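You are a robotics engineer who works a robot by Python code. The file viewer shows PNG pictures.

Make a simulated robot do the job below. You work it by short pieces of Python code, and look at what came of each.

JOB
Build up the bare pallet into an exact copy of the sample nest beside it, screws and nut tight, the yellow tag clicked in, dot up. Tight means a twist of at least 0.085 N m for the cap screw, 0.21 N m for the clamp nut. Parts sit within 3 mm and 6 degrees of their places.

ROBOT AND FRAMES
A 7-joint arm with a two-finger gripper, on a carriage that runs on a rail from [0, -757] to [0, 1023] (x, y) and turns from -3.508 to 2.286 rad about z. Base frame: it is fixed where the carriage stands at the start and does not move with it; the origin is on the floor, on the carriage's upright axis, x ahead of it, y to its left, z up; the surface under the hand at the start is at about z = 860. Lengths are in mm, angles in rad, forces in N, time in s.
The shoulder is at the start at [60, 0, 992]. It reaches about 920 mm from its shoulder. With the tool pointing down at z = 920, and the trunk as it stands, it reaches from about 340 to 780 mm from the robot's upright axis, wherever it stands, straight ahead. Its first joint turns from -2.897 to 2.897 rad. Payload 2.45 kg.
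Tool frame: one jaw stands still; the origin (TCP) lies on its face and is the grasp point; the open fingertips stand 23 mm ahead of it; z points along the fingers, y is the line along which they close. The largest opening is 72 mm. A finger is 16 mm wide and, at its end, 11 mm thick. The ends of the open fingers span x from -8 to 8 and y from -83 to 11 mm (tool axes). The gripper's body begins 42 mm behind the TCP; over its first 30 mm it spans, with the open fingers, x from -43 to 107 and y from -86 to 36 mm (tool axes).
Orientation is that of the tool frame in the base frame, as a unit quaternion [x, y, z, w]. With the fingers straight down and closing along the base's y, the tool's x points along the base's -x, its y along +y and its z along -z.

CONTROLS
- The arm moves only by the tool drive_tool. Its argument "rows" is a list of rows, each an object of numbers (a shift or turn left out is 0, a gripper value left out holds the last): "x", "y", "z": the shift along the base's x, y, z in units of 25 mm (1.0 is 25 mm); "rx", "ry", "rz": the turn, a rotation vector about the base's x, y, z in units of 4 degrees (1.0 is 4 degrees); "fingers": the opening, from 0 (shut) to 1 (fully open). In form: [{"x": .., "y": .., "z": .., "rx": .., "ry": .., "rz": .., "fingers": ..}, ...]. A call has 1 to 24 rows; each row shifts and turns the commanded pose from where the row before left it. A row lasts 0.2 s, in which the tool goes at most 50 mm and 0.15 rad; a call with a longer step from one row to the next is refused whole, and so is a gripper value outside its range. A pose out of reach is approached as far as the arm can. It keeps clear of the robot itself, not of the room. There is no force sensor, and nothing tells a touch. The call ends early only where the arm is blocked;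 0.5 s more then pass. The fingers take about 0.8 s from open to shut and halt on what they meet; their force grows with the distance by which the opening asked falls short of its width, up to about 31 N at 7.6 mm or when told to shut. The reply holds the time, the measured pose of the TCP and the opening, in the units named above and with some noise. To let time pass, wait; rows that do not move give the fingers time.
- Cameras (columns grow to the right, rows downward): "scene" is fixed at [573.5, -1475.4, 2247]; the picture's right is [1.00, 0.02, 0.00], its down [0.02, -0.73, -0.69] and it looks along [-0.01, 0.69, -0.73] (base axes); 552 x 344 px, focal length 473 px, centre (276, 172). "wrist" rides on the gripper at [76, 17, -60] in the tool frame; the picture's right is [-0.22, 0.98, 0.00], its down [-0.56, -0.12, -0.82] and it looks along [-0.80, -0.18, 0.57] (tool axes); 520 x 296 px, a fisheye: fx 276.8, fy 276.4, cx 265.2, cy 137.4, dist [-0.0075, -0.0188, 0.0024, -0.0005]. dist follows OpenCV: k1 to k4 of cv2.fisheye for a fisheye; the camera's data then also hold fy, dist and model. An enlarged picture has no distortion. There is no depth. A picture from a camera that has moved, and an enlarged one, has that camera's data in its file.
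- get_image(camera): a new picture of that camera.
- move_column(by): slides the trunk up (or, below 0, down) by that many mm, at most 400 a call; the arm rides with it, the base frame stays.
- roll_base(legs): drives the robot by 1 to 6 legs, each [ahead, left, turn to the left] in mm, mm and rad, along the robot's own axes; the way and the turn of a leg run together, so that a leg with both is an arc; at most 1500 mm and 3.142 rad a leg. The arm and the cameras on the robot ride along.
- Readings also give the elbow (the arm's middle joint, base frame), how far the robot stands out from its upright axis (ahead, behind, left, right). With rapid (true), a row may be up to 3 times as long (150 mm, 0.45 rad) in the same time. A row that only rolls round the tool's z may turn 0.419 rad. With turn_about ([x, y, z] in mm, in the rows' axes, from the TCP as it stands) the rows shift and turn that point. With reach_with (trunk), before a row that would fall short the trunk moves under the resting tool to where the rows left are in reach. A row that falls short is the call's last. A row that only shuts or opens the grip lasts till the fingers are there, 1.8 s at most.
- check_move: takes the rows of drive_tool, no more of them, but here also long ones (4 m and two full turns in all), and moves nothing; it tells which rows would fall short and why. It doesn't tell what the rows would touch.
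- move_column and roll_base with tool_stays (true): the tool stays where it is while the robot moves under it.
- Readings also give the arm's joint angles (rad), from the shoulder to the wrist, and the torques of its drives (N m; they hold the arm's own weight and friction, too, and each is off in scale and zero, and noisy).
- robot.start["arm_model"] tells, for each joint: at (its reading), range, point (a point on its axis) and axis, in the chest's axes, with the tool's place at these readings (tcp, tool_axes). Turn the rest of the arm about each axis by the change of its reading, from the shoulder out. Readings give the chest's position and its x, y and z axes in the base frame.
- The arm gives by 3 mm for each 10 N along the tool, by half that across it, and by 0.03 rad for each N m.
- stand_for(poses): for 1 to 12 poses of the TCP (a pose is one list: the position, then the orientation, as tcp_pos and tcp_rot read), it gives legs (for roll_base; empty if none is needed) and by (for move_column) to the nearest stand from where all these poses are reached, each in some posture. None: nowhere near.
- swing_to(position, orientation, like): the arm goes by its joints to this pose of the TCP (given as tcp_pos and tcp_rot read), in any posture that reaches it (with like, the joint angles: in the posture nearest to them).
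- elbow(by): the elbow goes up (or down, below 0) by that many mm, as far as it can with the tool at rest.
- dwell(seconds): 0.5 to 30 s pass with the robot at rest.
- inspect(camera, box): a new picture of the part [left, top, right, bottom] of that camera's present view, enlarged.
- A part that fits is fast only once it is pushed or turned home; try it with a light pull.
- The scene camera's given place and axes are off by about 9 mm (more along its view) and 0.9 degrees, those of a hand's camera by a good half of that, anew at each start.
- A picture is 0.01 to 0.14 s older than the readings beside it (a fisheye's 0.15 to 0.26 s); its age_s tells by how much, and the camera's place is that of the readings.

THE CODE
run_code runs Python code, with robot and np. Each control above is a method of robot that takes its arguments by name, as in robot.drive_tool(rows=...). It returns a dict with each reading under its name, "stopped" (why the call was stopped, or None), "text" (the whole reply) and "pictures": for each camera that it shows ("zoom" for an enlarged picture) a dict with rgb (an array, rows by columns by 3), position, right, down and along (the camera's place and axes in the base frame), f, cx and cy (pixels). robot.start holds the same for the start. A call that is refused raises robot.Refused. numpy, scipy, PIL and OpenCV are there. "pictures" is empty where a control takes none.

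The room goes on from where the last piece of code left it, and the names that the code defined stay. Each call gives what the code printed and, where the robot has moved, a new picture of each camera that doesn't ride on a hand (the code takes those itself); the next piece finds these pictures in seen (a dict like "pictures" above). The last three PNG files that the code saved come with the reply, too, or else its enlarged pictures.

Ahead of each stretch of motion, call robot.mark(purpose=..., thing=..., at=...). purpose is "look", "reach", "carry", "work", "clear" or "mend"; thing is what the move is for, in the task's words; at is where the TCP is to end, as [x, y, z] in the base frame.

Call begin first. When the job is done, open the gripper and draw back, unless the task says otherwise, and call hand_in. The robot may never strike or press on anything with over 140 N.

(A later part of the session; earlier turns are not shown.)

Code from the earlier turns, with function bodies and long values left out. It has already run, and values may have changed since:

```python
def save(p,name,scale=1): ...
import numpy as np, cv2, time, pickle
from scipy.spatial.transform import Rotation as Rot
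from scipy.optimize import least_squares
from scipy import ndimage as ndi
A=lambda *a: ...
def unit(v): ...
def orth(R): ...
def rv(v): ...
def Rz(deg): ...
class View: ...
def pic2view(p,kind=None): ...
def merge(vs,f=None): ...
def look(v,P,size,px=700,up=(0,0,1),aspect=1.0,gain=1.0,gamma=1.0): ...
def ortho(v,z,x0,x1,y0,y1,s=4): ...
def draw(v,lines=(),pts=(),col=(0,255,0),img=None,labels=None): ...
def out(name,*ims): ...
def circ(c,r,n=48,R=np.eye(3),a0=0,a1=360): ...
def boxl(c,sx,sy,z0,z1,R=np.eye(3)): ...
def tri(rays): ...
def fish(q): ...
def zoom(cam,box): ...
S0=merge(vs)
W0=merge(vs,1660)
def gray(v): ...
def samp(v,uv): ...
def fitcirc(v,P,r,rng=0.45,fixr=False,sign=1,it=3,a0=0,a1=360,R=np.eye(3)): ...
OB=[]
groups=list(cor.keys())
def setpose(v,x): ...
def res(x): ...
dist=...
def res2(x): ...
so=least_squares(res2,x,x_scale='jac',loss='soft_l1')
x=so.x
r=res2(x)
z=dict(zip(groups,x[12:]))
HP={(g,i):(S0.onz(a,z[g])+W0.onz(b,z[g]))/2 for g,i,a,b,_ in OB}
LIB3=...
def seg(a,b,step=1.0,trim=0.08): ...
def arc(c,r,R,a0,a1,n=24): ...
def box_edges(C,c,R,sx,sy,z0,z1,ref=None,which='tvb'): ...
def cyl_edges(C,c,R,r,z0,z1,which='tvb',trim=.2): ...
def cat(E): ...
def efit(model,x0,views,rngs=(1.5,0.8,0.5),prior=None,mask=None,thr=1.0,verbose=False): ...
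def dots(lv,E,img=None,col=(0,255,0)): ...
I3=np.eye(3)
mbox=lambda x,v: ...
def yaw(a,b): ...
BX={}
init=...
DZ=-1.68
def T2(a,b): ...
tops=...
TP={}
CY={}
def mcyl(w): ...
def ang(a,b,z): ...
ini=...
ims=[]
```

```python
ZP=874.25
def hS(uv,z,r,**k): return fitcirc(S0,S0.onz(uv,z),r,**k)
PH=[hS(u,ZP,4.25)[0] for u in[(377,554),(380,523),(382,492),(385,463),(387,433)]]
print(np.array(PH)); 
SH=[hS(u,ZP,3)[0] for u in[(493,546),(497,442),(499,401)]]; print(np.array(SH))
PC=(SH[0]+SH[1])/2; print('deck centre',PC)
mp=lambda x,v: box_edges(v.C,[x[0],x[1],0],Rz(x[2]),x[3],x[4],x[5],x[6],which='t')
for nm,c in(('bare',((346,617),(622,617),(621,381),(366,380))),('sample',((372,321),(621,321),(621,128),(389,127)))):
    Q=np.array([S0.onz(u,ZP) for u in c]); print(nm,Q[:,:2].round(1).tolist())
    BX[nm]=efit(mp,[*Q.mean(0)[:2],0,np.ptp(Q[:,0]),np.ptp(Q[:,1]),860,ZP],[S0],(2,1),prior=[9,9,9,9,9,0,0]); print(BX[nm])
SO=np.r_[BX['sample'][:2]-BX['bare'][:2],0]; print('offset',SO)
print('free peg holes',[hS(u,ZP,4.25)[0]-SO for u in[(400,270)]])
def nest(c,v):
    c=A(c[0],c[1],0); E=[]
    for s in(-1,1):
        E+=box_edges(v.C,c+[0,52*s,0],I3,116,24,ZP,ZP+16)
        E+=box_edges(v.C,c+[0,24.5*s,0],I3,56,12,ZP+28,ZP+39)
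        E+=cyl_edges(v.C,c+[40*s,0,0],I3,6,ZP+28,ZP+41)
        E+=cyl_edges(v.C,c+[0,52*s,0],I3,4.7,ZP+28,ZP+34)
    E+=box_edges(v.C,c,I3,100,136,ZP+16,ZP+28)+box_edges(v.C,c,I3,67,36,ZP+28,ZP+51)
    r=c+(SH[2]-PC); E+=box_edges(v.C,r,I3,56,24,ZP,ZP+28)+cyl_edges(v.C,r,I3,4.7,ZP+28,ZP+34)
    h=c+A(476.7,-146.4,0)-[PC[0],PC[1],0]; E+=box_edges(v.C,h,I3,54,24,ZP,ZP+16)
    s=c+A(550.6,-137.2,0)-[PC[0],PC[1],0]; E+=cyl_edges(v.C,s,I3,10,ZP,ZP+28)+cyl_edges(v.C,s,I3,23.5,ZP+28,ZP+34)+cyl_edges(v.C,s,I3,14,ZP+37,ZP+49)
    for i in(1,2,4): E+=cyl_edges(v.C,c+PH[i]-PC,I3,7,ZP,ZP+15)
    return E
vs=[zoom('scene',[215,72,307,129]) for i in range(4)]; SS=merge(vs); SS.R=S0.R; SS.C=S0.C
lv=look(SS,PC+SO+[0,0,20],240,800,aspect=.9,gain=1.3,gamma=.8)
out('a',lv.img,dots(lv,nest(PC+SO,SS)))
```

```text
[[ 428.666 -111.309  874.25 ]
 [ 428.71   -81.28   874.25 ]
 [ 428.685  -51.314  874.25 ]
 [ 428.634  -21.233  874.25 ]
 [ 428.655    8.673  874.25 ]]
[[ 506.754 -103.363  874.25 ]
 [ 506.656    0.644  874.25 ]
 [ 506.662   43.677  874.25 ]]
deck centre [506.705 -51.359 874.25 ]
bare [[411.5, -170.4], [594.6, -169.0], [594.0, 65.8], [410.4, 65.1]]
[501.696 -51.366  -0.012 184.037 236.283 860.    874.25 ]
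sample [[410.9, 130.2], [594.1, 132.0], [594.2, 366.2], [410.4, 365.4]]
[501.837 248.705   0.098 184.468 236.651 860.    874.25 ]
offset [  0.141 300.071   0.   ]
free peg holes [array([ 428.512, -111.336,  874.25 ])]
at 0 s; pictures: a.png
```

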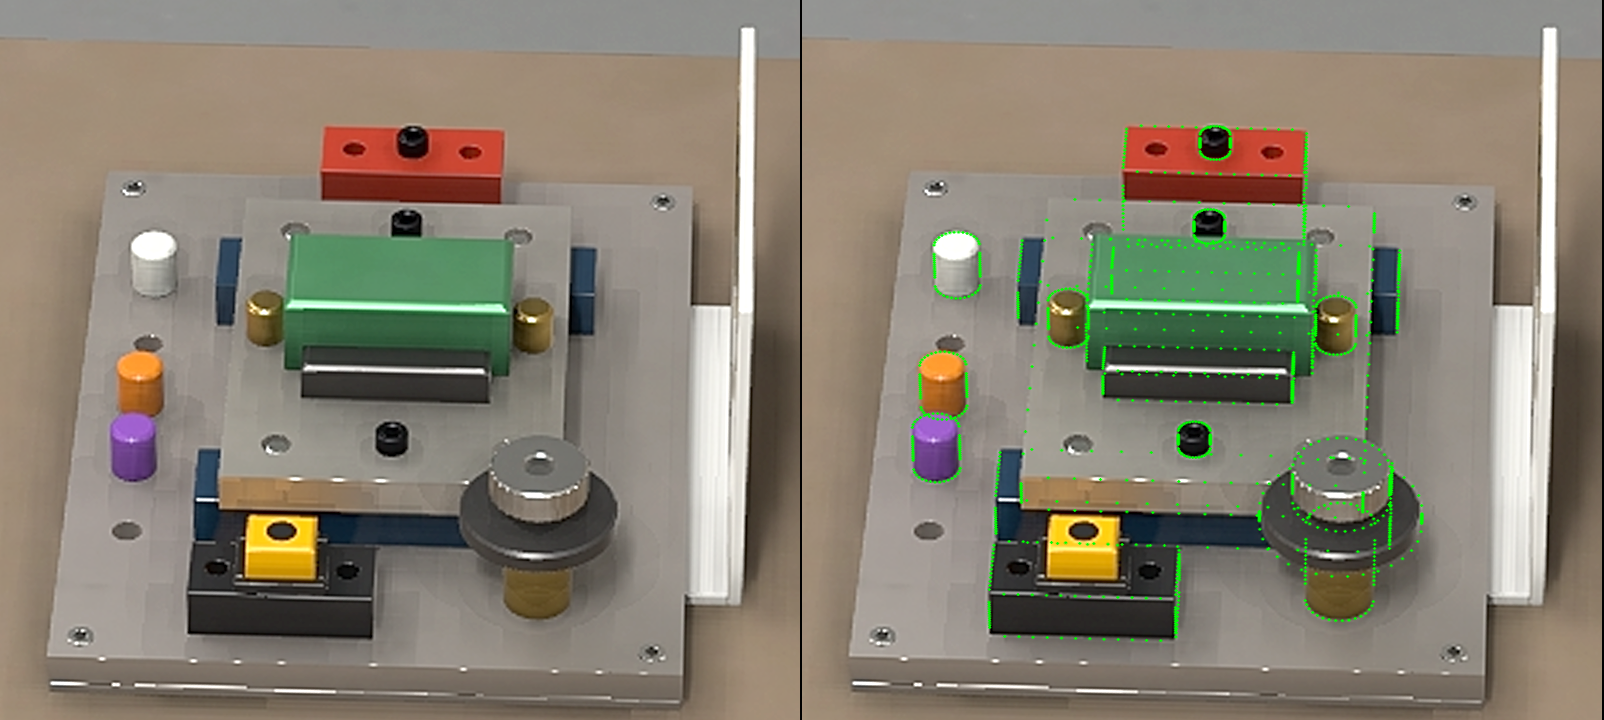

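```python
LIB4=r'''
AM=robot.start['arm_model']; Q0=A(AM['at']); QP=A(AM['point']); QA=unit(A(AM['axis'])); QR=A(AM['range'])
def fk(q,chest,full=False):
    R=np.eye(3); t=np.zeros(3); pts=[]; ax=[]
    for i in range(7):
        pts.append(R@QP[i]+t+chest); ax.append(R@QA[i])
        Ri=rv(QA[i]*(q[i]-Q0[i])); t=R@(QP[i]-Ri@QP[i])+t; R=R@Ri
    p=R@A(AM['tcp'])+t+chest; Rt=R@orth(A(AM['tool_axes']).T)
    return (p,Rt,np.array(pts),np.array(ax)) if full else (p,Rt)
RD=np.diag([-1.,1,-1])
def Rt(psi): return Rz(psi)@RD
def lg(R): return Rot.from_matrix(R).as_rotvec()
def jac(q,chest):
    p,R,pts,ax=fk(q,chest,True); return p,R,np.vstack([np.cross(ax,p-pts).T,ax.T])
def ik(p,R,q,chest,n=60):
    q=A(q).copy(); W=np.diag([1,1,1,300,300,300.])
    for i in range(n):
        p1,R1,J=jac(q,chest); e=W@np.r_[p-p1,lg(R@R1.T)]; J=W@J
        if np.linalg.norm(e)<.01: break
        e*=min(1,40/np.linalg.norm(e))
        q+=J.T@np.linalg.solve(J@J.T+100*np.eye(6),e); q=q.clip(QR[:,0],QR[:,1])
    return q,np.linalg.norm(e)
'''
open('lib.py','a').write(LIB4); exec(LIB4)
spots={'rA':(536,-288,888,-19),'red':(717,-176,898,-20),'scrC':(677,95,917,0),'white':(404,-232,896,0),'pin2':(375,-495,896,0),'nut':(636,-615,888,0),'washer':(737,-420,884,0),'tag':(480,-652,888,60),'tag2':(480,-652,888,-120),'rail2':(549,-570,894,-78),'rail1':(456,-403,894,-58),'deck':(687,-290,960,0),'pal':(507,-51,930,0),'redp':(507,55,930,0),'peg':(429,-51,900,0),'washerhi':(737,-420,970,0),'scrChi':(677,95,980,0)}
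for by in(-250,):
  for k,s in spots.items():
    q,e=ik(A(s[:3]),Rt(s[3]),Q0,A(0,by,992),200); print(by,k,q.round(2),round(e,1))
qt=lambda psi: Rot.from_matrix(Rt(psi)).as_quat().tolist()
L=[list(s[:3])+qt(s[3]) for s in spots.values()]
print(robot.stand_for(poses=[L[i] for i in(1,2,3,4,5,6,7,9,11,13,15,16)])['text'])
# gripper body in tool axes from the start pictures
print('table corners',[S0.onz(u,860).round(0).tolist() for u in[(189,1315),(971,1316),(855,77),(331,74)]])
print('sign foot',[S0.onz(u,860).round(0).tolist() for u in[(642,294),(622,294)]], 'top',[S0.onplane(u,[S0.onz((642,294),860)[0],0,0],[1,0,0]).round(0).tolist() for u in[(642,65),(643,178)]])
```

```text
-250 rA [ 0.18  0.59  0.14  1.93 -0.32  0.74  0.18] 0.0
-250 red [-0.05  0.97  0.13  1.08 -0.48  1.3   0.17] 0.0
-250 scrC [-0.43  1.13  0.26  0.67 -0.72  1.62  0.11] 0.0
-250 white [ 0.18  0.37  0.27  2.37 -0.36  0.5   0.17] 0.0
-250 pin2 [ 0.77  0.45  0.13  2.19 -0.27  0.59 -0.7 ] 0.0
-250 nut [ 0.61  1.04  0.11  0.94 -0.49  1.37 -0.9 ] 0.0
-250 washer [ 0.29  1.11  0.13  0.81 -0.54  1.46 -0.61] 0.0
-250 tag [ 0.96  0.8   0.31  1.51 -0.57  1.03 -1.86] 0.0
-250 tag2 [ 0.55  0.8  -0.34  1.51  0.04  1.03  0.81] 0.0
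-250 rail2 [ 0.48  0.78 -0.16  1.49 -0.13  1.03  0.4 ] 0.0
-250 rail1 [ 0.35  0.49 -0.02  2.11 -0.14  0.63  0.46] 0.0
-250 deck [ 0.17  0.81  0.2   1.21 -0.54  1.34 -0.34] 0.0
-250 pal [-0.14  0.56  0.38  1.85 -0.53  0.91  0.44] 0.0
-250 redp [-0.32  0.67  0.43  1.65 -0.62  1.04  0.6 ] 0.0
-250 peg [-0.18  0.5   0.4   2.12 -0.51  0.68  0.65] 0.0
-250 washerhi [ 0.28  1.06  0.13  0.66 -0.64  1.72 -0.73] 0.0
-250 scrChi [-0.45  1.12  0.27  0.49 -0.84  1.87 -0.02] 0.0
legs: None
by: None
table corners [[359.0, -682.0, 860.0], [785.0, -680.0, 860.0], [786.0, 456.0, 860.0], [357.0, 455.0, 860.0]]
sign foot [[610.0, 180.0, 860.0], [595.0, 180.0, 860.0]] top [[610.0, 369.0, 933.0], [610.0, 229.0, 931.0]]
at 0 s; pictures: scene
```

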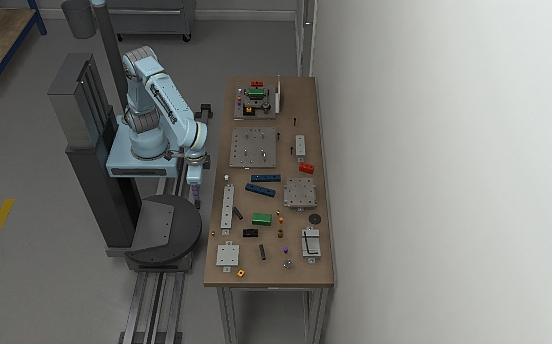

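```python
p0=A(robot.start['tcp_pos'])
def row(dp,dr=(0,0,0),f=None):
    d=dict(zip('xyz',(A(dp)/25).tolist())); d.update(dict(zip(('rx','ry','rz'),(np.degrees(A(dr))/4).tolist())))
    if f is not None: d['fingers']=float(np.clip(f,0,1))
    return d
for k,s in spots.items():
    p=A(s[:3])+[0,250,0]; d=p-p0
    t=robot.check_move(rows=[row([d[0],d[1],-100],[0,0,np.radians(s[3])]),row([0,0,d[2]+100])])['text']
    print(k,'|',t,'|',robot.stand_for(poses=[p.tolist()+qt(s[3])])['text'].replace('\n',' '))
```

```text
rA | every row is in reach | legs: [] by: 0.0
red | every row is in reach | legs: [] by: 0.0
scrC | every row is in reach | legs: [[-0.1, 300.2, 0.0]] by: 100.0
white | every row is in reach | legs: [] by: 0.0
pin2 | every row is in reach | legs: [] by: 0.0
nut | every row is in reach | legs: [[0.1, -299.8, 0.0]] by: 0.0
washer | every row is in reach | legs: [[0.0, -74.8, 0.0]] by: 0.0
tag | every row is in reach | legs: [] by: 0.0
tag2 | every row is in reach | legs: [] by: 0.0
rail2 | every row is in reach | legs: [] by: 0.0
rail1 | every row is in reach | legs: [] by: 0.0
deck | every row is in reach | legs: [] by: 100.0
pal | every row is in reach | legs: [] by: 0.0
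redp | every row is in reach | legs: [] by: 0.0
peg | every row is in reach | legs: [] by: 0.0
washerhi | every row is in reach | legs: [[0.0, -74.8, 0.0]] by: 100.0
scrChi | every row is in reach | legs: [[-0.1, 300.2, 0.0]] by: 100.0
at 0 s; pictures: scene
```

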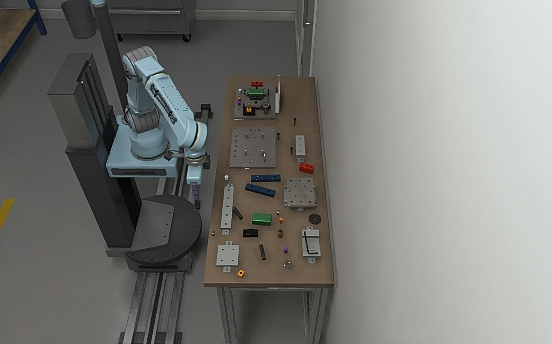

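```python
p0=A(robot.start['tcp_pos']); R0=Rot.from_quat(robot.start['tcp_rot']).as_matrix()
CT0=(W0.C0-p0)@R0; RT0=R0.T@W0.R0
print(CT0,RT0.T)
vs=[zoom('wrist',b) for b in([40,95,125,175],[40,150,125,230],[235,55,315,135],[235,115,315,195],[235,160,315,240])]
G0=merge(vs,1660)
def intool(v,Rc=None,Cc=None):
    o=View(v.img,RT0 if Rc is None else Rc,CT0 if Cc is None else Cc,v.f,v.cx,v.cy,v.kind); return o
Gt=intool(G0)
L=[A([[8,0,-23],[8,0,23],[-8,0,23],[-8,0,-23],[8,0,-23]]),A([[8,-72,-23],[8,-72,23],[-8,-72,23],[-8,-72,-23],[8,-72,-23]]),A([[8,0,23],[8,11,23]]),A([[8,-72,23],[8,-83,23]])]
a=look(Gt,[0,-72,0],65,700,up=(0,0,-1),aspect=1.1,gain=2.2,gamma=.7); b=look(Gt,[0,3,0],65,700,up=(0,0,-1),aspect=1.1,gain=2.2,gamma=.7)
out('a',draw(a,L),draw(b,L))
lv=look(S0,[345,-450,1130],260,700,aspect=1.1)
Lw=[l@R0.T+p0+[0,0,DZ] for l in L]
out('b',draw(lv,Lw+[l@R0.T+p0+[0,0,DZ] for l in boxl([32,-25,0],150,122,-72,-42)]))
```

```text
[ 74.5    17.821 -60.264] [[-0.22   0.976  0.003]
 [-0.561 -0.124 -0.819]
 [-0.798 -0.182  0.574]]
at 0 s; pictures: a.png, b.png
```

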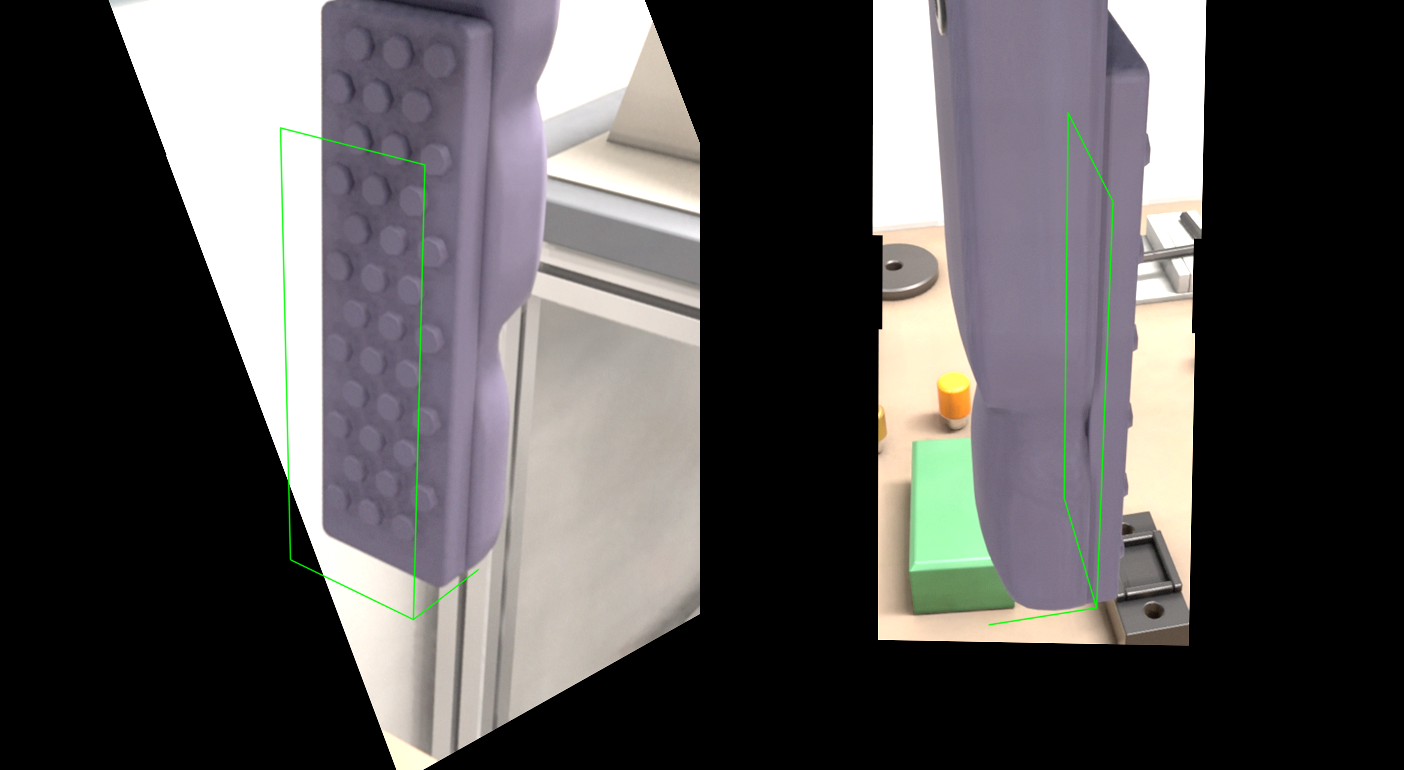

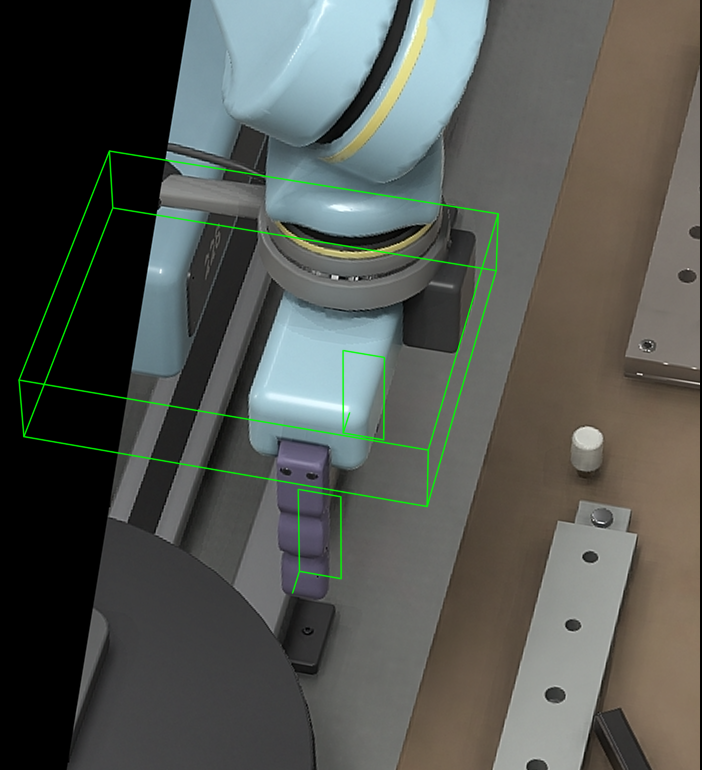

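```python
LIB5=r'''
def read(r):
    return dict(p=A(r['tcp_pos']),R=Rot.from_quat(r['tcp_rot']).as_matrix(),gap=r['finger_gap'],q=A(r['joint angles']),tau=A(r['joint torques']),t=r['clock'],chest=A(r['chest position']),stopped=r['stopped'])
def psi_of(R): return np.degrees(np.arctan2(-R[1,0],-R[0,0]))
def tilt_of(R): return lg(R@Rt(psi_of(R)).T)
def send(rows,**kw):
    """rows in chunks of 24; keeps the commanded pose"""
    global RD_
    for i in range(0,len(rows),24):
        r=robot.drive_tool(rows=rows[i:i+24],**kw); ST['r']=read(r); ST['raw']=r
        ta=A(kw.get('turn_about',[0,0,0])); a=ST['R'].T@ta
        for w in rows[i:i+24]:
            c=ST['p']+ST['R']@a+25*A(w['x'],w['y'],w['z']); ST['R']=rv(np.radians(4*A(w['rx'],w['ry'],w['rz'])))@ST['R']; ST['p']=c-ST['R']@a
            if 'fingers' in w: ST['f']=w['fingers']*72
        LOG.append(dict(cp=ST['p'].copy(),cR=ST['R'].copy(),**ST['r']))
        if r['stopped']: print('STOPPED',r['stopped'],r['text'][:400]); return False
        if 'turn_about' in kw: kw['turn_about']=(ST['R']@a).tolist()
    return True
def state():
    r=ST['r']; print('t %.1f cmd'%r['t'],ST['p'].round(2),'psi %.2f'%psi_of(ST['R']),'| read-cmd',(r['p']-ST['p']).round(2),lg(r['R']@ST['R'].T).round(4),'gap',r['gap'],'q',r['q'].round(2),'tau',r['tau'])
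def path(pts,R=None,gap=None,v=32,w=0.125,rad=25,acc=11,turn=(0,1),fing=(0,1),dpsi=None,vend=None):
    """rows along a rounded polyline from the commanded pose; speeds per row"""
    P=[ST['p']]+[A(p) for p in pts]; Q=[P[0]]
    for i in range(1,len(P)-1):
        a,b,c=P[i-1],P[i],P[i+1]; la=np.linalg.norm(b-a); lc=np.linalg.norm(c-b)
        if la<1e-6 or lc<1e-6: continue
        s=b+(a-b)*min(rad/la,.5); e=b+(c-b)*min(rad/lc,.5)
        Q+=[(1-t)**2*s+2*t*(1-t)*b+t*t*e for t in np.linspace(0,1,12)]
    Q=np.array(Q+[P[-1]]); S=np.r_[0,np.cumsum(np.linalg.norm(np.diff(Q,axis=0),axis=1)+1e-9)]; L=S[-1]
    R0_=ST['R']; R=R0_ if R is None else R
    if dpsi is None: dpsi=(psi_of(R)-psi_of(R0_)+180)%360-180
    rest=lg(Rz(-dpsi)@R@R0_.T); tot=abs(np.radians(dpsi))+np.linalg.norm(rest)
    sm=lambda u,a,b:(lambda t:.5*t+.5*t*t*(3-2*t))(np.clip((u-a)/(b-a),0,1))
    u=np.linspace(0,1,601); du=u[1]
    vm=np.minimum(v/max(L,1e-6),w/np.maximum(tot*np.gradient(sm(u,*turn),du),1e-9)); am=min(acc/max(L,1e-6),0.06/max(tot,1e-9))
    vm=np.minimum(vm,1.); am=min(am,4.); vm[0]=vm[-1]=np.sqrt(am*du/2)
    for i in range(1,601): vm[i]=min(vm[i],np.sqrt(vm[i-1]**2+2*am*du))
    for i in range(599,-1,-1): vm[i]=min(vm[i],np.sqrt(vm[i+1]**2+2*am*du))
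    T=np.r_[0,np.cumsum(2*du/(vm[1:]+vm[:-1]))]; n=max(1,int(np.ceil(T[-1]))); us=np.interp(np.linspace(0,T[-1],n+1),T,u)
    ps=np.stack([np.interp(us*L,S,Q[:,k]) for k in range(3)],1); ks=sm(us,*turn); Rs=[Rz(dpsi*k)@rv(rest*k)@R0_ for k in ks]
    rows=[]
    for i in range(n):
        f=None
        if gap is not None and us[i+1]>=fing[0]: f=gap/72
        rows.append(row(ps[i+1]-ps[i],lg(Rs[i+1]@Rs[i].T),f))
    return rows
def go(pts,R=None,gap=None,**k):
    rows=path(pts,R,gap,**k); ok=send(rows); print(len(rows),'rows;',end=' '); state(); return ok
def grip(gap):
    ok=send([row([0,0,0],f=gap/72)]); state(); return ok
def mark(purpose,thing,at): robot.mark(purpose=purpose,thing=thing,at=[round(float(a),1) for a in at])
TILES=[[x,y,x+125,y+112] for x in(45,150,255,360) for y in(0,100)]
def wrist(tiles=TILES,f=1200):
    v=merge([zoom('wrist',b) for b in tiles],f); v.R=v.R0@HE['dR']; v.C=v.C0+v.R0@HE['dC']; return v
def wz(P,ref,half=40,n=1):
    """six-times picture round the world point P, with the pose of ref"""
    u=fish((A(P)-ref.C)@ref.R); x=np.clip(u[0]-half,0,520-2*half); y=np.clip(u[1]-half,0,296-2*half)
    vs=[zoom('wrist',[x,y,x+2*half,y+2*half]) for i in range(n)]; v=merge(vs) if n>1 else vs[0]; v.R=ref.R; v.C=ref.C; return v
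def sz(P,n=2):
    u=(S0.proj(P)-[S0.cx,S0.cy])/6+[276,172]; x=int(round(u[0]-46)); y=int(round(u[1]-28.5))
    v=merge([zoom('scene',[x,y,x+92,y+57]) for i in range(n)]); v.R=S0.R; v.C=S0.C; return v
'''
open('lib.py','a').write(LIB5); exec(LIB5)
HE=dict(dR=W0.R0.T@W0.R,dC=W0.R0.T@(W0.C-W0.C0))
ST=dict(p=A(344.7,-425.5,1100.9),R=RD.copy(),f=72.,r=read(robot.start)); LOG=[]
G72=G0; SG0=sz([345,-470,1110],3)
psi=yaw(('rA',0),('rA',2)); c=HP['rA',1]
tgt=A(c[0],c[1],876+23+22)+Rt(psi)@A(0,16,0)
mark('reach','blue riser',[tgt[0],tgt[1],887])
go([tgt+[-30,-20,70],tgt],Rt(psi),gap=36,rad=60)
print(ST['raw']['text'])
W1=wrist(); out('a',cv2.resize(W1.img[::-1,::-1],None,fx=0.45,fy=0.45,interpolation=cv2.INTER_AREA))
print((W1.C0-ST['r']['p'])@ST['r']['R'])
```

```text
13 rows; t 3.1 cmd [ 540.99 -273.01  921.  ] psi -19.29 | read-cmd [ 0.81  0.71 -0.5 ] [0.003 0.004 0.003] gap 35.8 q [ 0.56  0.68  0.07  1.6  -0.33  1.01 -0.41] tau [  1.1  -24.83  -0.22  -6.42  -0.02  -0.13   0.01]
clock: 3.1
tcp_pos: [541.8, -272.3, 920.5]
tcp_rot: [0.166, 0.986, 0.001, -0.002]
finger_gap: 35.8
joint angles: [0.56, 0.679, 0.068, 1.604, -0.326, 1.011, -0.407]
joint torques: [1.1, -24.83, -0.22, -6.42, -0.02, -0.13, 0.01]
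elbow: [303.0, -146.8, 1283.5]
joints allow a turn about the tool's z of: [5.411, -3.142]
trunk travel left (down, up): [-475.0, 115.0]
robot x, y, heading: [-0.4, -2.7, -0.003]
stands out: [607.0, 228.0, 1233.0, 967.0]
chest position: [-0.6, 0.0, 992.2]
chest axes: [[1.0, 0.0, 0.0], [0.0, 1.0, 0.0], [0.0, 0.0, 1.0]]
[ 75.036  17.662 -59.757]
at 3 s; pictures: scene, a.png
```

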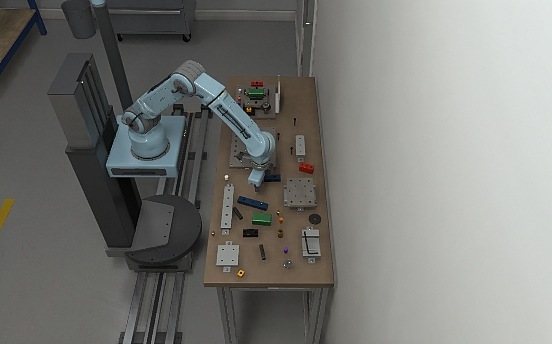

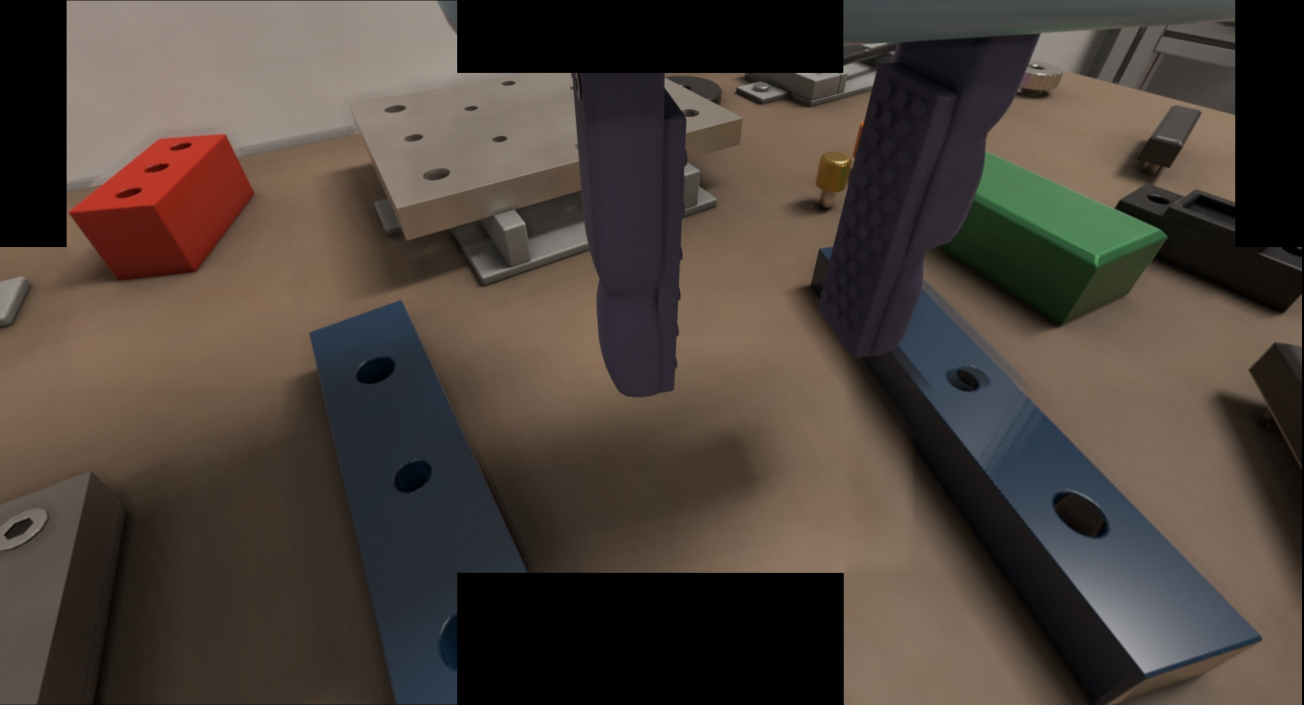

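```python
def scene():
    v=merge([zoom('scene',[x,y,x+92,y+57]) for x in (172,254) for y in range(64,270,45)]); v.R=S0.R; v.C=S0.C; return v
S1=scene()
d=np.abs(cv2.GaussianBlur(S1.img,(0,0),1).astype(int)-cv2.GaussianBlur(S0.img,(0,0),1)).max(2)
out('a',S1.img[250:1330,180:980],np.dstack([(d*3).clip(0,255).astype(np.uint8)]*3)[250:1330,180:980])
```

```text
at 3 s; pictures: a.png
```

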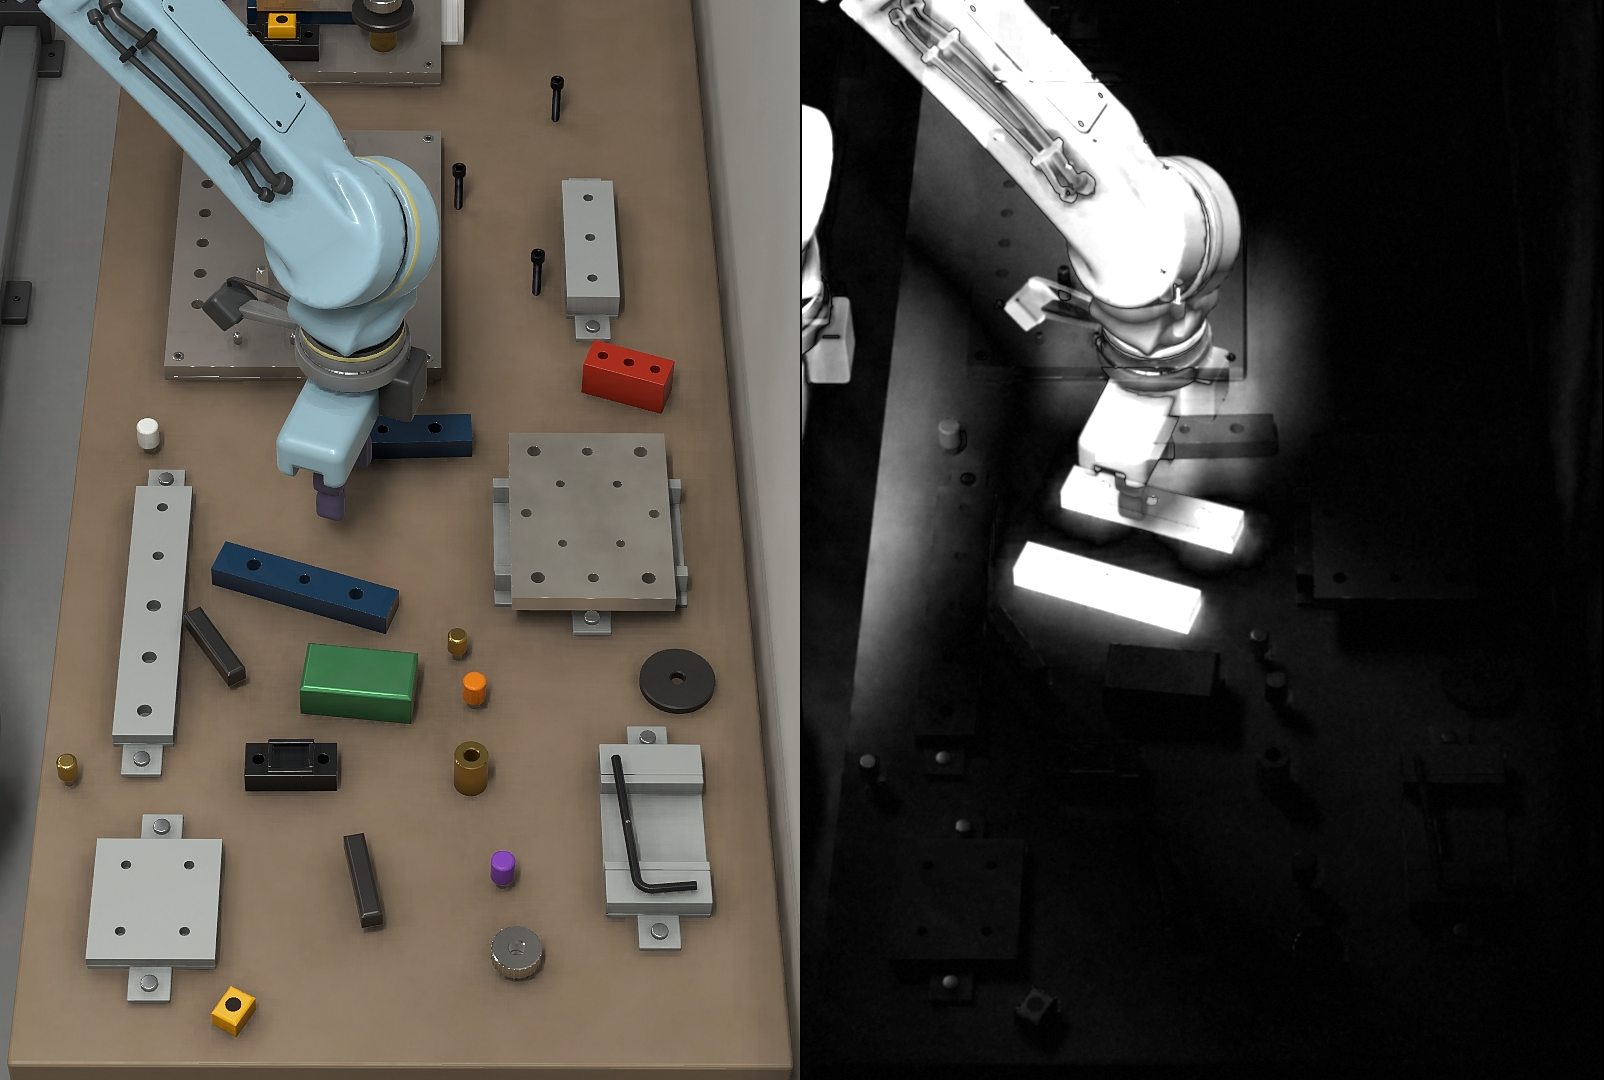

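```python
for k in('sq','lg','sh'):
    c=np.mean([HP[g,i] for g,i in HP if g==k],0)
    x0={'sq':[c[0],c[1],0,72,80,860,c[2]],'lg':[c[0],c[1],0,34,196,860,c[2]],'sh':[c[0],c[1],0,34,110,860,c[2]]}[k]
    BX[k]=efit(mp,x0,[S0,W0],(5,3,1.5,.8),prior=[9,9,9,99,99,0,0]); print(k,BX[k])
CS=[]
for u in[(358,606),(608,607),(608,388),(377,386)]:
    P=S0.onz(u,ZP); Ps,r,e=fitcirc(S0,P,4.2,.4,sign=0); Pw,rw,ew=fitcirc(W0,P,4.2,.4,sign=0); print(Ps,round(r,2),Pw,round(rw,2)); CS.append(Ps)
LIB6=r'''
def obj(c,psi,boxes=(),holes=(),cyls=(),edges=True): return dict(c=A(c),R=Rz(psi),boxes=list(boxes),holes=list(holes),cyls=list(cyls),edges=edges)
def oedges(o,C,c=None,R=None):
    c=o['c'] if c is None else c; R=o['R'] if R is None else R; E=[]
    for (x,y,z,r) in o['holes']: E.append(arc(c+R@A(x,y,z),r,R,0,360,24))
    if o['edges']:
        Cl=(C-o['c'])@o['R']; Cv=c+R@Cl
        for (x,y,sx,sy,z0,z1,w) in o['boxes']:
            if w:
                ref=[Cl[1]<y-sy/2,Cl[0]>x+sx/2,Cl[1]>y+sy/2,Cl[0]<x-sx/2]
                E+=box_edges(C,c+R@A(x,y,0),R,sx,sy,z0,z1,ref,w)
        for (x,y,r,z0,z1,w) in o['cyls']:
            if w: E+=cyl_edges(C,c+R@A(x,y,0),R,r,z0,z1,w)
    return E
def hitbox(C,P,c,R,lo,hi):
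    a=(C-c)@R; d=(P-C)@R; d=np.where(np.abs(d)<1e-9,1e-9,d)
    t0=(A(lo)-a)/d; t1=(A(hi)-a)/d; tn=np.minimum(t0,t1).max(1); tf=np.maximum(t0,t1).min(1)
    return (tn<tf)&(tn<1)&(tf>0)
def toolpose(v):
    R=v.R@HE['RT'].T; return v.C-R@HE['CT'],R
def hidden(v,P,skip=(),m=1.0,tool=None,gm=1.5):
    h=np.zeros(len(P),bool); Pn=P+unit(v.C-P)*2.5
    for k,o in W.items():
        if k in skip: continue
        for (x,y,sx,sy,z0,z1,*_) in list(o['boxes'])+[(x,y,2*r*.95,2*r*.95,z0,z1) for (x,y,r,z0,z1,_) in o['cyls']]:
            lo=A(x-sx/2,y-sy/2,z0); hi=A(x+sx/2,y+sy/2,z1); L=(P-o['c'])@o['R']
            on=np.all((L>lo-1)&(L<hi+1),1)
            h|=hitbox(v.C,Pn,o['c'],o['R'],lo-m,hi+m)&~on
    p,R=toolpose(v) if v.kind=='wrist' else (tool or ST['tool']); g=ST['r']['gap'] if not hasattr(v,'gap') else v.gap
    for lo,hi in(([-8,0,-45],[8,12,23]),([-8,0,-45],[8,16,5]),([-8,-g-12,-45],[8,-g,23]),([-8,-g-16,-45],[8,-g,5]),([-22,-88,-72],[22,26,-42])):
        h|=hitbox(v.C,P,p,R,A(lo)-gm,A(hi)+gm)
    if v.kind!='wrist': h|=hitbox(v.C,P,p,R,[-45,-45,-260],[45,45,-42])
    return h
def locate(v,rngs=(1.5,.8,.5),skip=(),sig=(1,.004),show=None,maxd=420):
    E=[e for k,o in W.items() if k not in skip and (o['holes'] or o['edges']) for e in oedges(o,v.C)]
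    P,T=cat(E); q=(P-v.C)@v.R; uv=v.proj(P); H_,W_=v.img.shape[:2]
    ok=(q[:,2]>10)&(uv[:,0]>0)&(uv[:,1]>0)&(uv[:,0]<W_)&(uv[:,1]<H_)&(np.linalg.norm(q,axis=1)<maxd)
    P=P[ok];T=T[ok]; ok=~hidden(v,P); P=P[ok];T=T[ok]; C=v.C.copy()
    def m(x,_):
        R=rv(x[3:]); return [((P-C)@R.T+C+x[:3],T@R.T)]
    x=efit(m,np.zeros(6),[v],rngs,prior=[sig[0]]*3+[sig[1]]*3,verbose=True,thr=.7)
    R=rv(x[3:]); v.R=R.T@v.R; v.C=C-R.T@x[:3]; v.gap=ST['r']['gap']
    print('  located; shift',(v.C-C).round(2),(-x[3:]).round(4))
    if show:
        k=1000/W_; s=View(cv2.resize(v.img,None,fx=k,fy=k,interpolation=cv2.INTER_AREA),v.R,v.C,v.f*k,(v.cx+.5)*k-.5,(v.cy+.5)*k-.5)
        out(show,dots(s,[(P,T)])[::-1,::-1])
    return v
def fitobj(k,views,rngs=(1.5,.8,.5),prior=(9,9,0,0,0,.2),upd=True,gm=1.0,skip=()):
    o=W[k]; c0=o['c'].copy(); R0=o['R'].copy()
    m=lambda x,v: oedges(o,v.C,c0+x[:3],rv(x[3:])@R0)
    x=efit(m,np.zeros(6),views,rngs,prior=prior,mask=lambda v,P,uv:~hidden(v,P,skip=(k,)+tuple(skip),gm=gm),verbose=True,thr=.7)
    if upd: o['c']=c0+x[:3]; o['R']=rv(x[3:])@R0
    print('  fit',k,'moved',x[:3].round(2),np.degrees(x[3:]).round(2),'->',(c0+x[:3]).round(2),'yaw %.2f'%oyaw(o))
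    return x
def oyaw(o): return np.degrees(np.arctan2(o['R'][1,0],o['R'][0,0]))
'''
open('lib.py','a').write(LIB6); exec(LIB6)
W={}
for k,r in(('sq',[2.87]*4),('lg',[4.45]*3+[3.45]*2),('sh',[3.3]*3)):
    b=BX[k]; W[k]=obj([0,0,0],0,[(b[0],b[1],b[3],b[4],860,b[6],'t')],[(*HP[k,i],r[i]) for i in range(len(r))])
RIS=dict(boxes=[(0,0,115.9,23.9,0,16,'tvb')],holes=[(-34,0,16,4.3),(0,0,16,3.35),(34,0,16,4.3)])
W['rB']=obj([*HP['rB',1][:2],860],yaw(('rB',0),('rB',2)),**RIS)
W['rA']=obj([*S1.onz((484,829),876)[:2],860],-19.3,**RIS)
W['red']=obj([*HP['rd',1][:2],860],-20,[(0,0,55.9,23.9,0,28,'tvb')],[(x,0,28,3.27) for x in(-18,0,18)])
dc=np.mean([HP['dk',i] for i in range(12)],0); print('deck holes',np.array([HP['dk',i]-dc for i in range(12)])[:,:2].round(2).tolist(),dc)
DH=[(x,y,12,4.22) for x in(-34,34) for y in(-52,52)]+[(0,y,12,3.3) for y in(-52,52)]+[(x,0,12,3.22) for x in(-40,40)]+[(x,y,12,2.74) for x in(-18,18) for y in(-24.5,24.5)]
W['deck']=obj([dc[0],dc[1],880.04],0,[(0,0,100,136,0,12,'tvb')],DH)
PC=A(506.69,-51.33,ZP)
W['pal']=obj(PC,0,[(-5,0,184,236,-14.25,0,'')],[(-78.02,y,0,4.26) for y in(-60,-30,0,30,60)]+[(0,y,0,3.02) for y in(-52,52,95)],
   [(x,y,4,0,27,'') for x in(-34,34) for y in(-52,52)]+[(44,-86,4.2,0,46,'')]+[(x,95,3,0,10,'') for x in(-18,18)]+[(x,-95,3,0,8,'') for x in(-49,-11)])
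W['green']=obj([544.5,-429.5,860],-6.5,[(0,0,67,36,0,24,'')])
W['holder']=obj([505.3,-488.2,860],0.7,[(0,0,54,24,0,19,'')])
for k in('rail1','rail2'): W[k]=obj([*BX[k][:2],868.3],BX[k][2],[(0,0,56,12,0,12,'')])
HE['RT']=R0.T@W0.R; HE['CT']=(W0.C-[0,0,DZ]-p0)@R0
ST['tool']=(ST['r']['p']+[0,0,DZ],ST['r']['R'])
fitobj('rA',[S1],(3,1.5,.8))
locate(W1,(4,3,2,1,.6),sig=(3,.01),show='a',skip=('rA',))
```

```text
sq [ 431.731 -581.308    0.011   71.929   79.883  860.     871.168]
lg [ 416.699 -371.323    0.011   35.831  195.727  860.     872.631]
sh [696.615 -51.389   0.019  36.08  116.213 860.    881.881]
[ 419.363 -160.525  874.25 ] 3.25 [ 418.26  -160.695  874.25 ] 2.95
[ 584.899 -159.303  874.25 ] 3.68 [ 584.126 -159.892  874.25 ] 3.45
[584.874  58.329 874.25 ] 3.88 [585.309  57.048 874.25 ] 3.05
[419.177  58.252 874.25 ] 3.54 [414.914  58.63  874.25 ] 7.4
deck holes [[-34.0, -52.0], [0.03, -52.0], [34.02, -52.02], [-17.99, -24.5], [18.02, -24.48], [-40.03, 0.02], [40.03, -0.01], [-18.04, 24.5], [18.06, 24.54], [-34.06, 51.98], [-0.03, 51.98], [33.98, 51.99]] [ 686.775 -311.253  892.04 ]
  n [180] of [180] med 0.41
  fit rA moved [0.1  0.05 0.  ] [ 0.    0.   -0.31] -> [ 509.06 -352.54  860.  ] yaw -19.61
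  n [457] of [479] med 1.19
  located; shift [ 1.7  -2.67 -0.64] [ 0.     0.003 -0.002]
at 3 s; pictures: a.png
```

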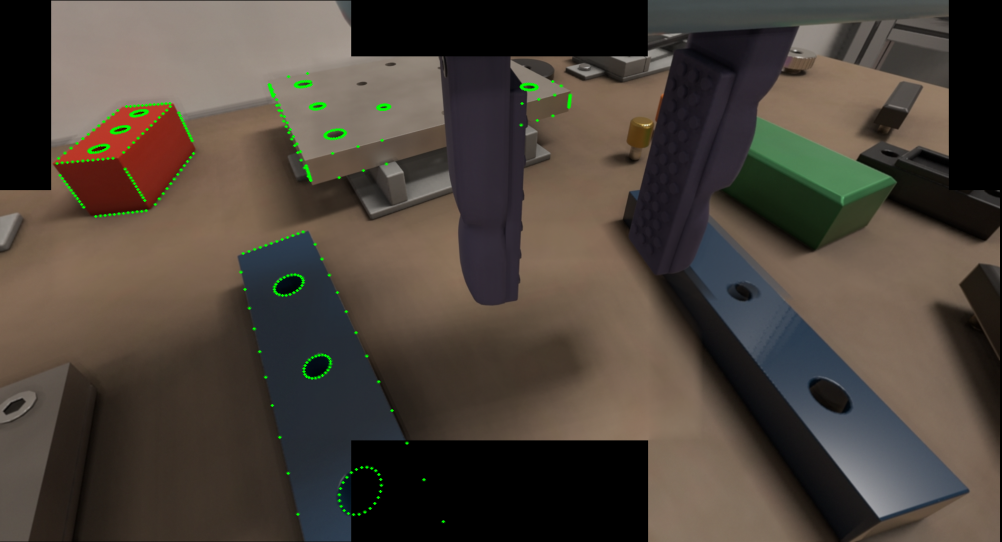

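```python
locate(W1,(.8,.5),sig=(3,.01),skip=('rA',))
fitobj('rA',[W1],(1.5,.8),upd=False)
def padtiles(gap):
    vs=[]
    for zt in(-28,-8,14):
        u=fish((A(0,-gap-2,zt)-CT0)@RT0); vs.append(zoom('wrist',[u[0]-40,u[1]-40,u[0]+40,u[1]+40]))
        vs.append(zoom('wrist',[u[0]-40,u[1]-40,u[0]+40,u[1]+40]))
    return merge(vs,1660)
G36=padtiles(35.8); SG1=sz(ST['r']['p']+[0,-30,10],3)
def padmap(G,y,RT,CT,s=12):
    v=intool(G,RT,CT); X,Zz=np.meshgrid(np.arange(-16,16,1/s),np.arange(-44,30,1/s))
    uv=v.proj(np.stack([X,np.full_like(X,y),Zz],-1)).astype(np.float32)
    return cv2.remap(v.img,uv[...,0],uv[...,1],cv2.INTER_CUBIC)
def bright(im,g=3): return (255*np.clip(im*(g/255),0,1)**.8).astype(np.uint8)
a=padmap(G72,-72,HE['RT'],CT0); b=padmap(G36,-35.8,HE['RT'],CT0)
out('a',bright(a),bright(b))
print(HE['RT'].T,CT0)
```

```text
n [462] of [484] med 1.12
  located; shift [ 0.   -0.    0.01] [-0.  0.  0.]
  n [97] of [180] med 2.26
  fit rA moved [ 0.14 -0.17  0.  ] [0.   0.   0.84] -> [ 509.2  -352.71  860.  ] yaw -19.61
[[-0.223  0.975  0.007]
 [-0.568 -0.124 -0.813]
 [-0.792 -0.185  0.582]] [ 74.5    17.821 -60.264]
at 3 s; pictures: a.png
```

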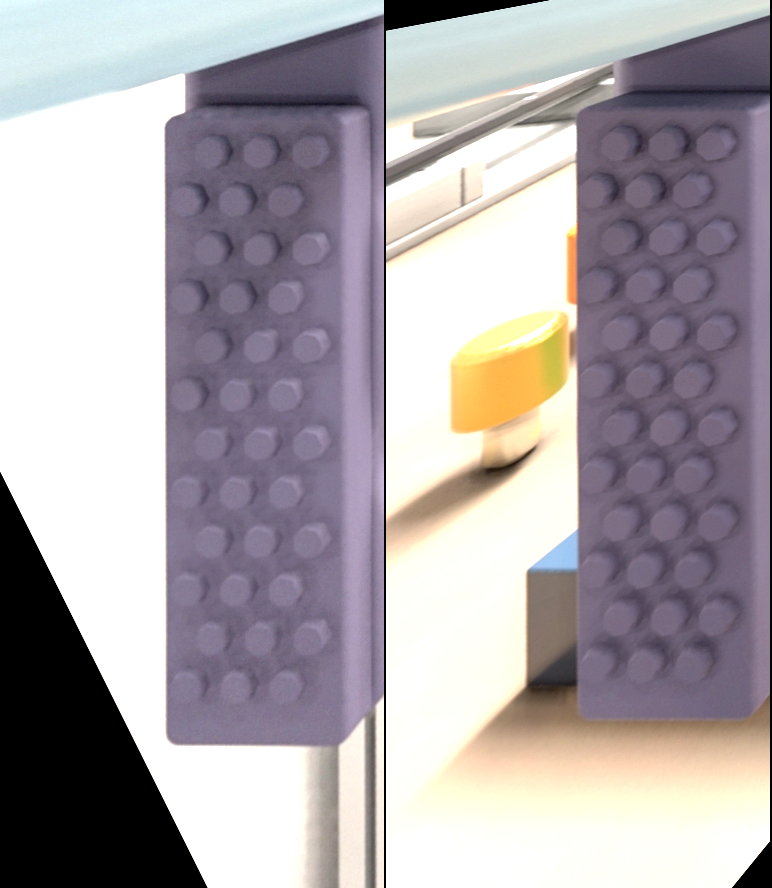

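```python
RY=np.array([[1,0,0],[0,0,-1],[0,1,0.]])
def padmodel(x,v):
    # x: camera shift(3), rot(3), pitch, z of last row, bump height, pad top z, bump x0
    g=v.gap; E=[]
    for j in range(12):
        for i in range(3):
            xx=(i-1)*x[6]+(x[6]/4 if j%2 else -x[6]/4)+x[10]
            E.append(arc([xx,-g+x[8],x[7]-j*x[6]],1.3,RY,0,360,10))
    for a,b in((-30,-15),(-15,0),(0,10),(10,21)): E.append(seg([-7.8,-g-.2,a],[-7.8,-g-.2,b]))
    E.append(seg([-6.5,-g-.2,22.8],[0,-g-.2,22.8])); E.append(seg([0,-g-.2,22.8],[6.5,-g-.2,22.8]))
    for a,b in((-20,0),(0,20)): E.append(seg([7.9,.1,a],[7.9,.1,b]))
    P,T=cat(E); R=rv(x[3:6]); return [((P-x[:3])@R+CT0,T@R)]
def boost(G,g):
    v=intool(G,HE['RT'],CT0); v.img=bright(G.img,3.5); v.gap=g; return v
V=[boost(G72,71.95),boost(G36,35.85)]
xp=efit(padmodel,[72,21.5,-58.4,0,0,0,4.21,18,.3,0,0],V,(.7,.5,.35,.3),prior=[3,3,3,.004,.004,.004,.1,2,.2,0,.05],verbose=True,thr=.4); print(xp)
ims=[]
for v,g in zip(V+V[:1],(72,35.8,-2)):
    lv=look(v,[0,-g-2,0],32,420,up=(0,0,-1),aspect=1.9); ims.append(dots(lv,padmodel(xp,v)))
out('a',*ims)
```

```text
n [441, 432] of [456, 456] med 1.17
[ 71.938  21.316 -58.683  -0.001  -0.002   0.001   4.183  17.192   0.535   0.     -0.188]
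at 3 s; pictures: a.png
```

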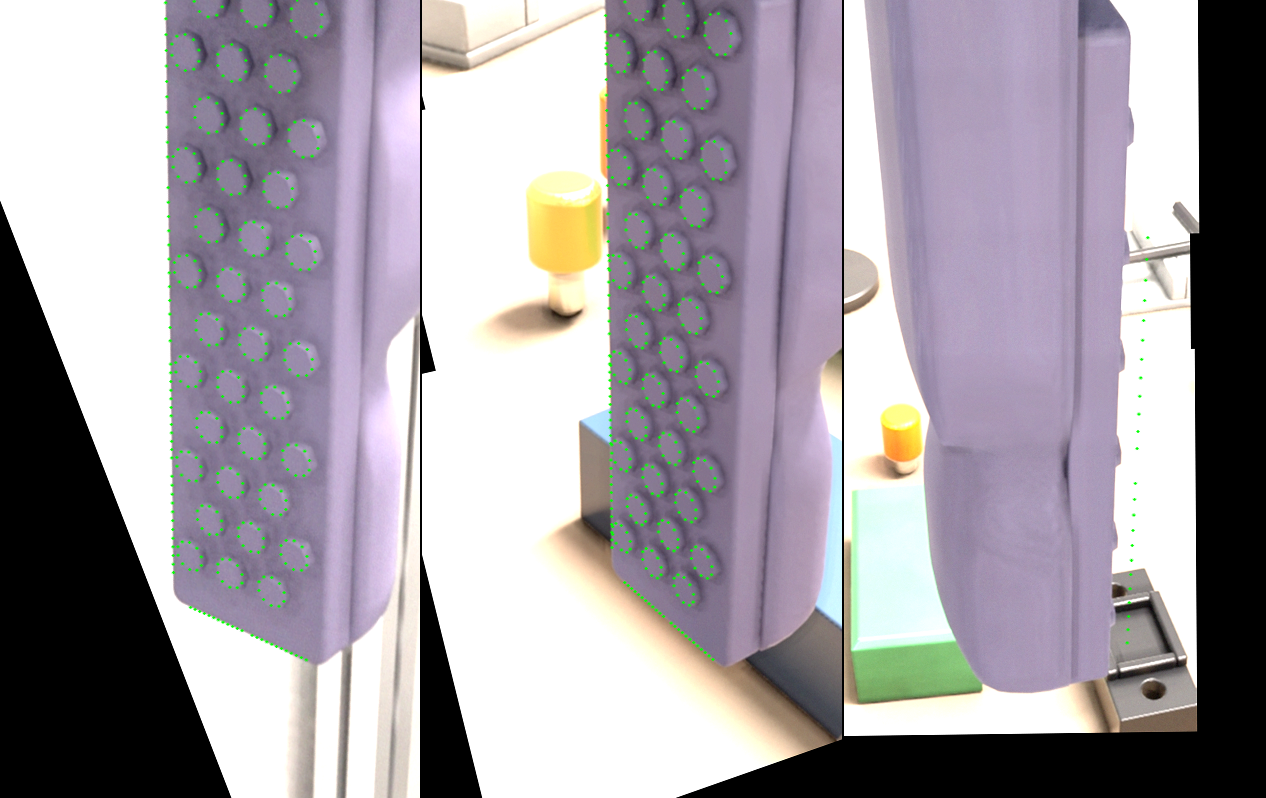

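```python
HE['RT']=rv(xp[3:6])@HE['RT']; HE['CT']=A(71.94,20.72,-58.68)
VL=[]
def note_pose(v,cp=None,cR=None,r=None):
    p,R=toolpose(v); cp=ST['p'] if cp is None else cp; cR=ST['R'] if cR is None else cR; r=r or ST['r']
    ST['tool']=(p,R); ST['e']=p-cp; ST['eR']=R@cR.T
    VL.append(dict(p=p,R=R,cp=cp.copy(),cR=cR.copy(),rp=r['p'],rR=r['R'],q=r['q'],C0=v.C0,R0=v.R0,C=v.C,Rc=v.R))
    print('  tool',p.round(2),'psi %.2f tilt'%psi_of(R),tilt_of(R)[:2].round(4),'| -cmd',(p-cp).round(2),lg(R@cR.T).round(4),'| -read',(p-r['p']).round(2),lg(R@r['R'].T).round(4))
note_pose(W0,A(344.7,-425.5,1100.9),RD,read(robot.start)); note_pose(W1)
for v in(W0,W1): print(v.R0.T@(v.C-v.C0), lg(v.R0.T@v.R))
```

```text
tool [ 341.14 -429.59 1101.33] psi 0.08 tilt [0.001 0.002] | -cmd [-3.56 -4.09  0.43] [0.001 0.002 0.002] | -read [-3.56 -3.79  0.63] [-0.001  0.002  0.002]
  tool [ 538.46 -277.19  919.99] psi -18.96 tilt [0.004 0.004] | -cmd [-2.53 -4.18 -1.01] [0.004 0.004 0.006] | -read [-3.34 -4.89 -0.51] [0.001 0.001 0.003]
[-1.108 -1.096 -0.084] [ 0.009 -0.005 -0.002]
[-2.493  0.026  2.612] [ 0.011 -0.007 -0.002]
at 3 s; pictures: none, as the robot has not moved
```

```python
LIB7=r'''
def wrist(tiles=None,f=1200):
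    v=merge([zoom('wrist',b) for b in (tiles or TILES)],f)
    R=WB['R']@ST['r']['R']; p=ST['r']['p']+WB['t']; v.R=R@HE['RT']; v.C=p+R@HE['CT']; v.gap=ST['r']['gap']; return v
def see(show=None,skip=(),rngs=(1.5,.8,.5)):
    v=wrist(); locate(v,rngs,skip=tuple(skip)+((ST['held'],) if ST.get('held') else ()),sig=(.6,.002),show=show); note_pose(v); ST['v']=v; return v
def goW(pts,R=None,gap=None,local=False,**k):
    """world targets; local: correct by the error seen last, else by the mean offset"""
    e,eR=(ST['e'],ST['eR']) if local else (WB['e'],WB['eR'])
    ok=go([A(p)-e for p in pts],None if R is None else eR.T@R,gap,**k)
    ST['tool']=(ST['r']['p']+WB['t'],WB['R']@ST['r']['R']); return ok
def tcp(axis_xy,ztip,psi,yoff,xoff=0):
    """TCP for fingertips at ztip and the given point at tool (xoff,-yoff)"""
    return A(axis_xy[0],axis_xy[1],ztip+23)+Rt(psi)@A(-xoff,yoff,0)
'''
open('lib.py','a').write(LIB7); exec(LIB7)
WB=dict(t=A(-3.4,-4.3,0.05),R=rv([0,0.001,0.0025]),e=A(-3.0,-4.1,-0.3),eR=rv([.002,.003,.004]))
TILES=[[x,y,x+125,y+120] for x in(20,138,256,374) for y in(0,108)]
o=W['rA']; psi=oyaw(o)+.3
g=tcp(o['c'],863.5,psi,12+1.5)
mark('reach','blue riser',g)
goW([g+[0,0,32],g],Rt(psi),rad=14,v=25,acc=8)
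v=see('a',skip=('rA',))
fitobj('rA',[v],upd=False)
```

```text
7 rows; t 5.1 cmd [ 516.52 -335.7   886.8 ] psi -19.54 | read-cmd [ 1.28 -0.9   0.  ] [-0.005 -0.002 -0.003] gap 35.8 q [ 0.67  0.75  0.06  1.58 -0.31  0.94 -0.5 ] tau [  0.39 -25.13  -0.9   -6.27  -0.28  -0.02   0.14]
  n [311] of [427] med 0.95
  located; shift [ 0.22 -0.42 -0.15] [ 0.012 -0.002  0.002]
  tool [ 514.83 -340.48  886.29] psi -19.42 tilt [ 0.005 -0.006] | -cmd [-1.69 -4.78 -0.51] [ 0.007 -0.003  0.002] | -read [-2.97 -3.88 -0.51] [ 0.012 -0.001  0.005]
  n [97] of [180] med 3.96
  fit rA moved [0.95 0.29 0.  ] [0.  0.  0.1] -> [ 510.   -352.25  860.  ] yaw -19.61
at 5 s; pictures: scene, a.png
```

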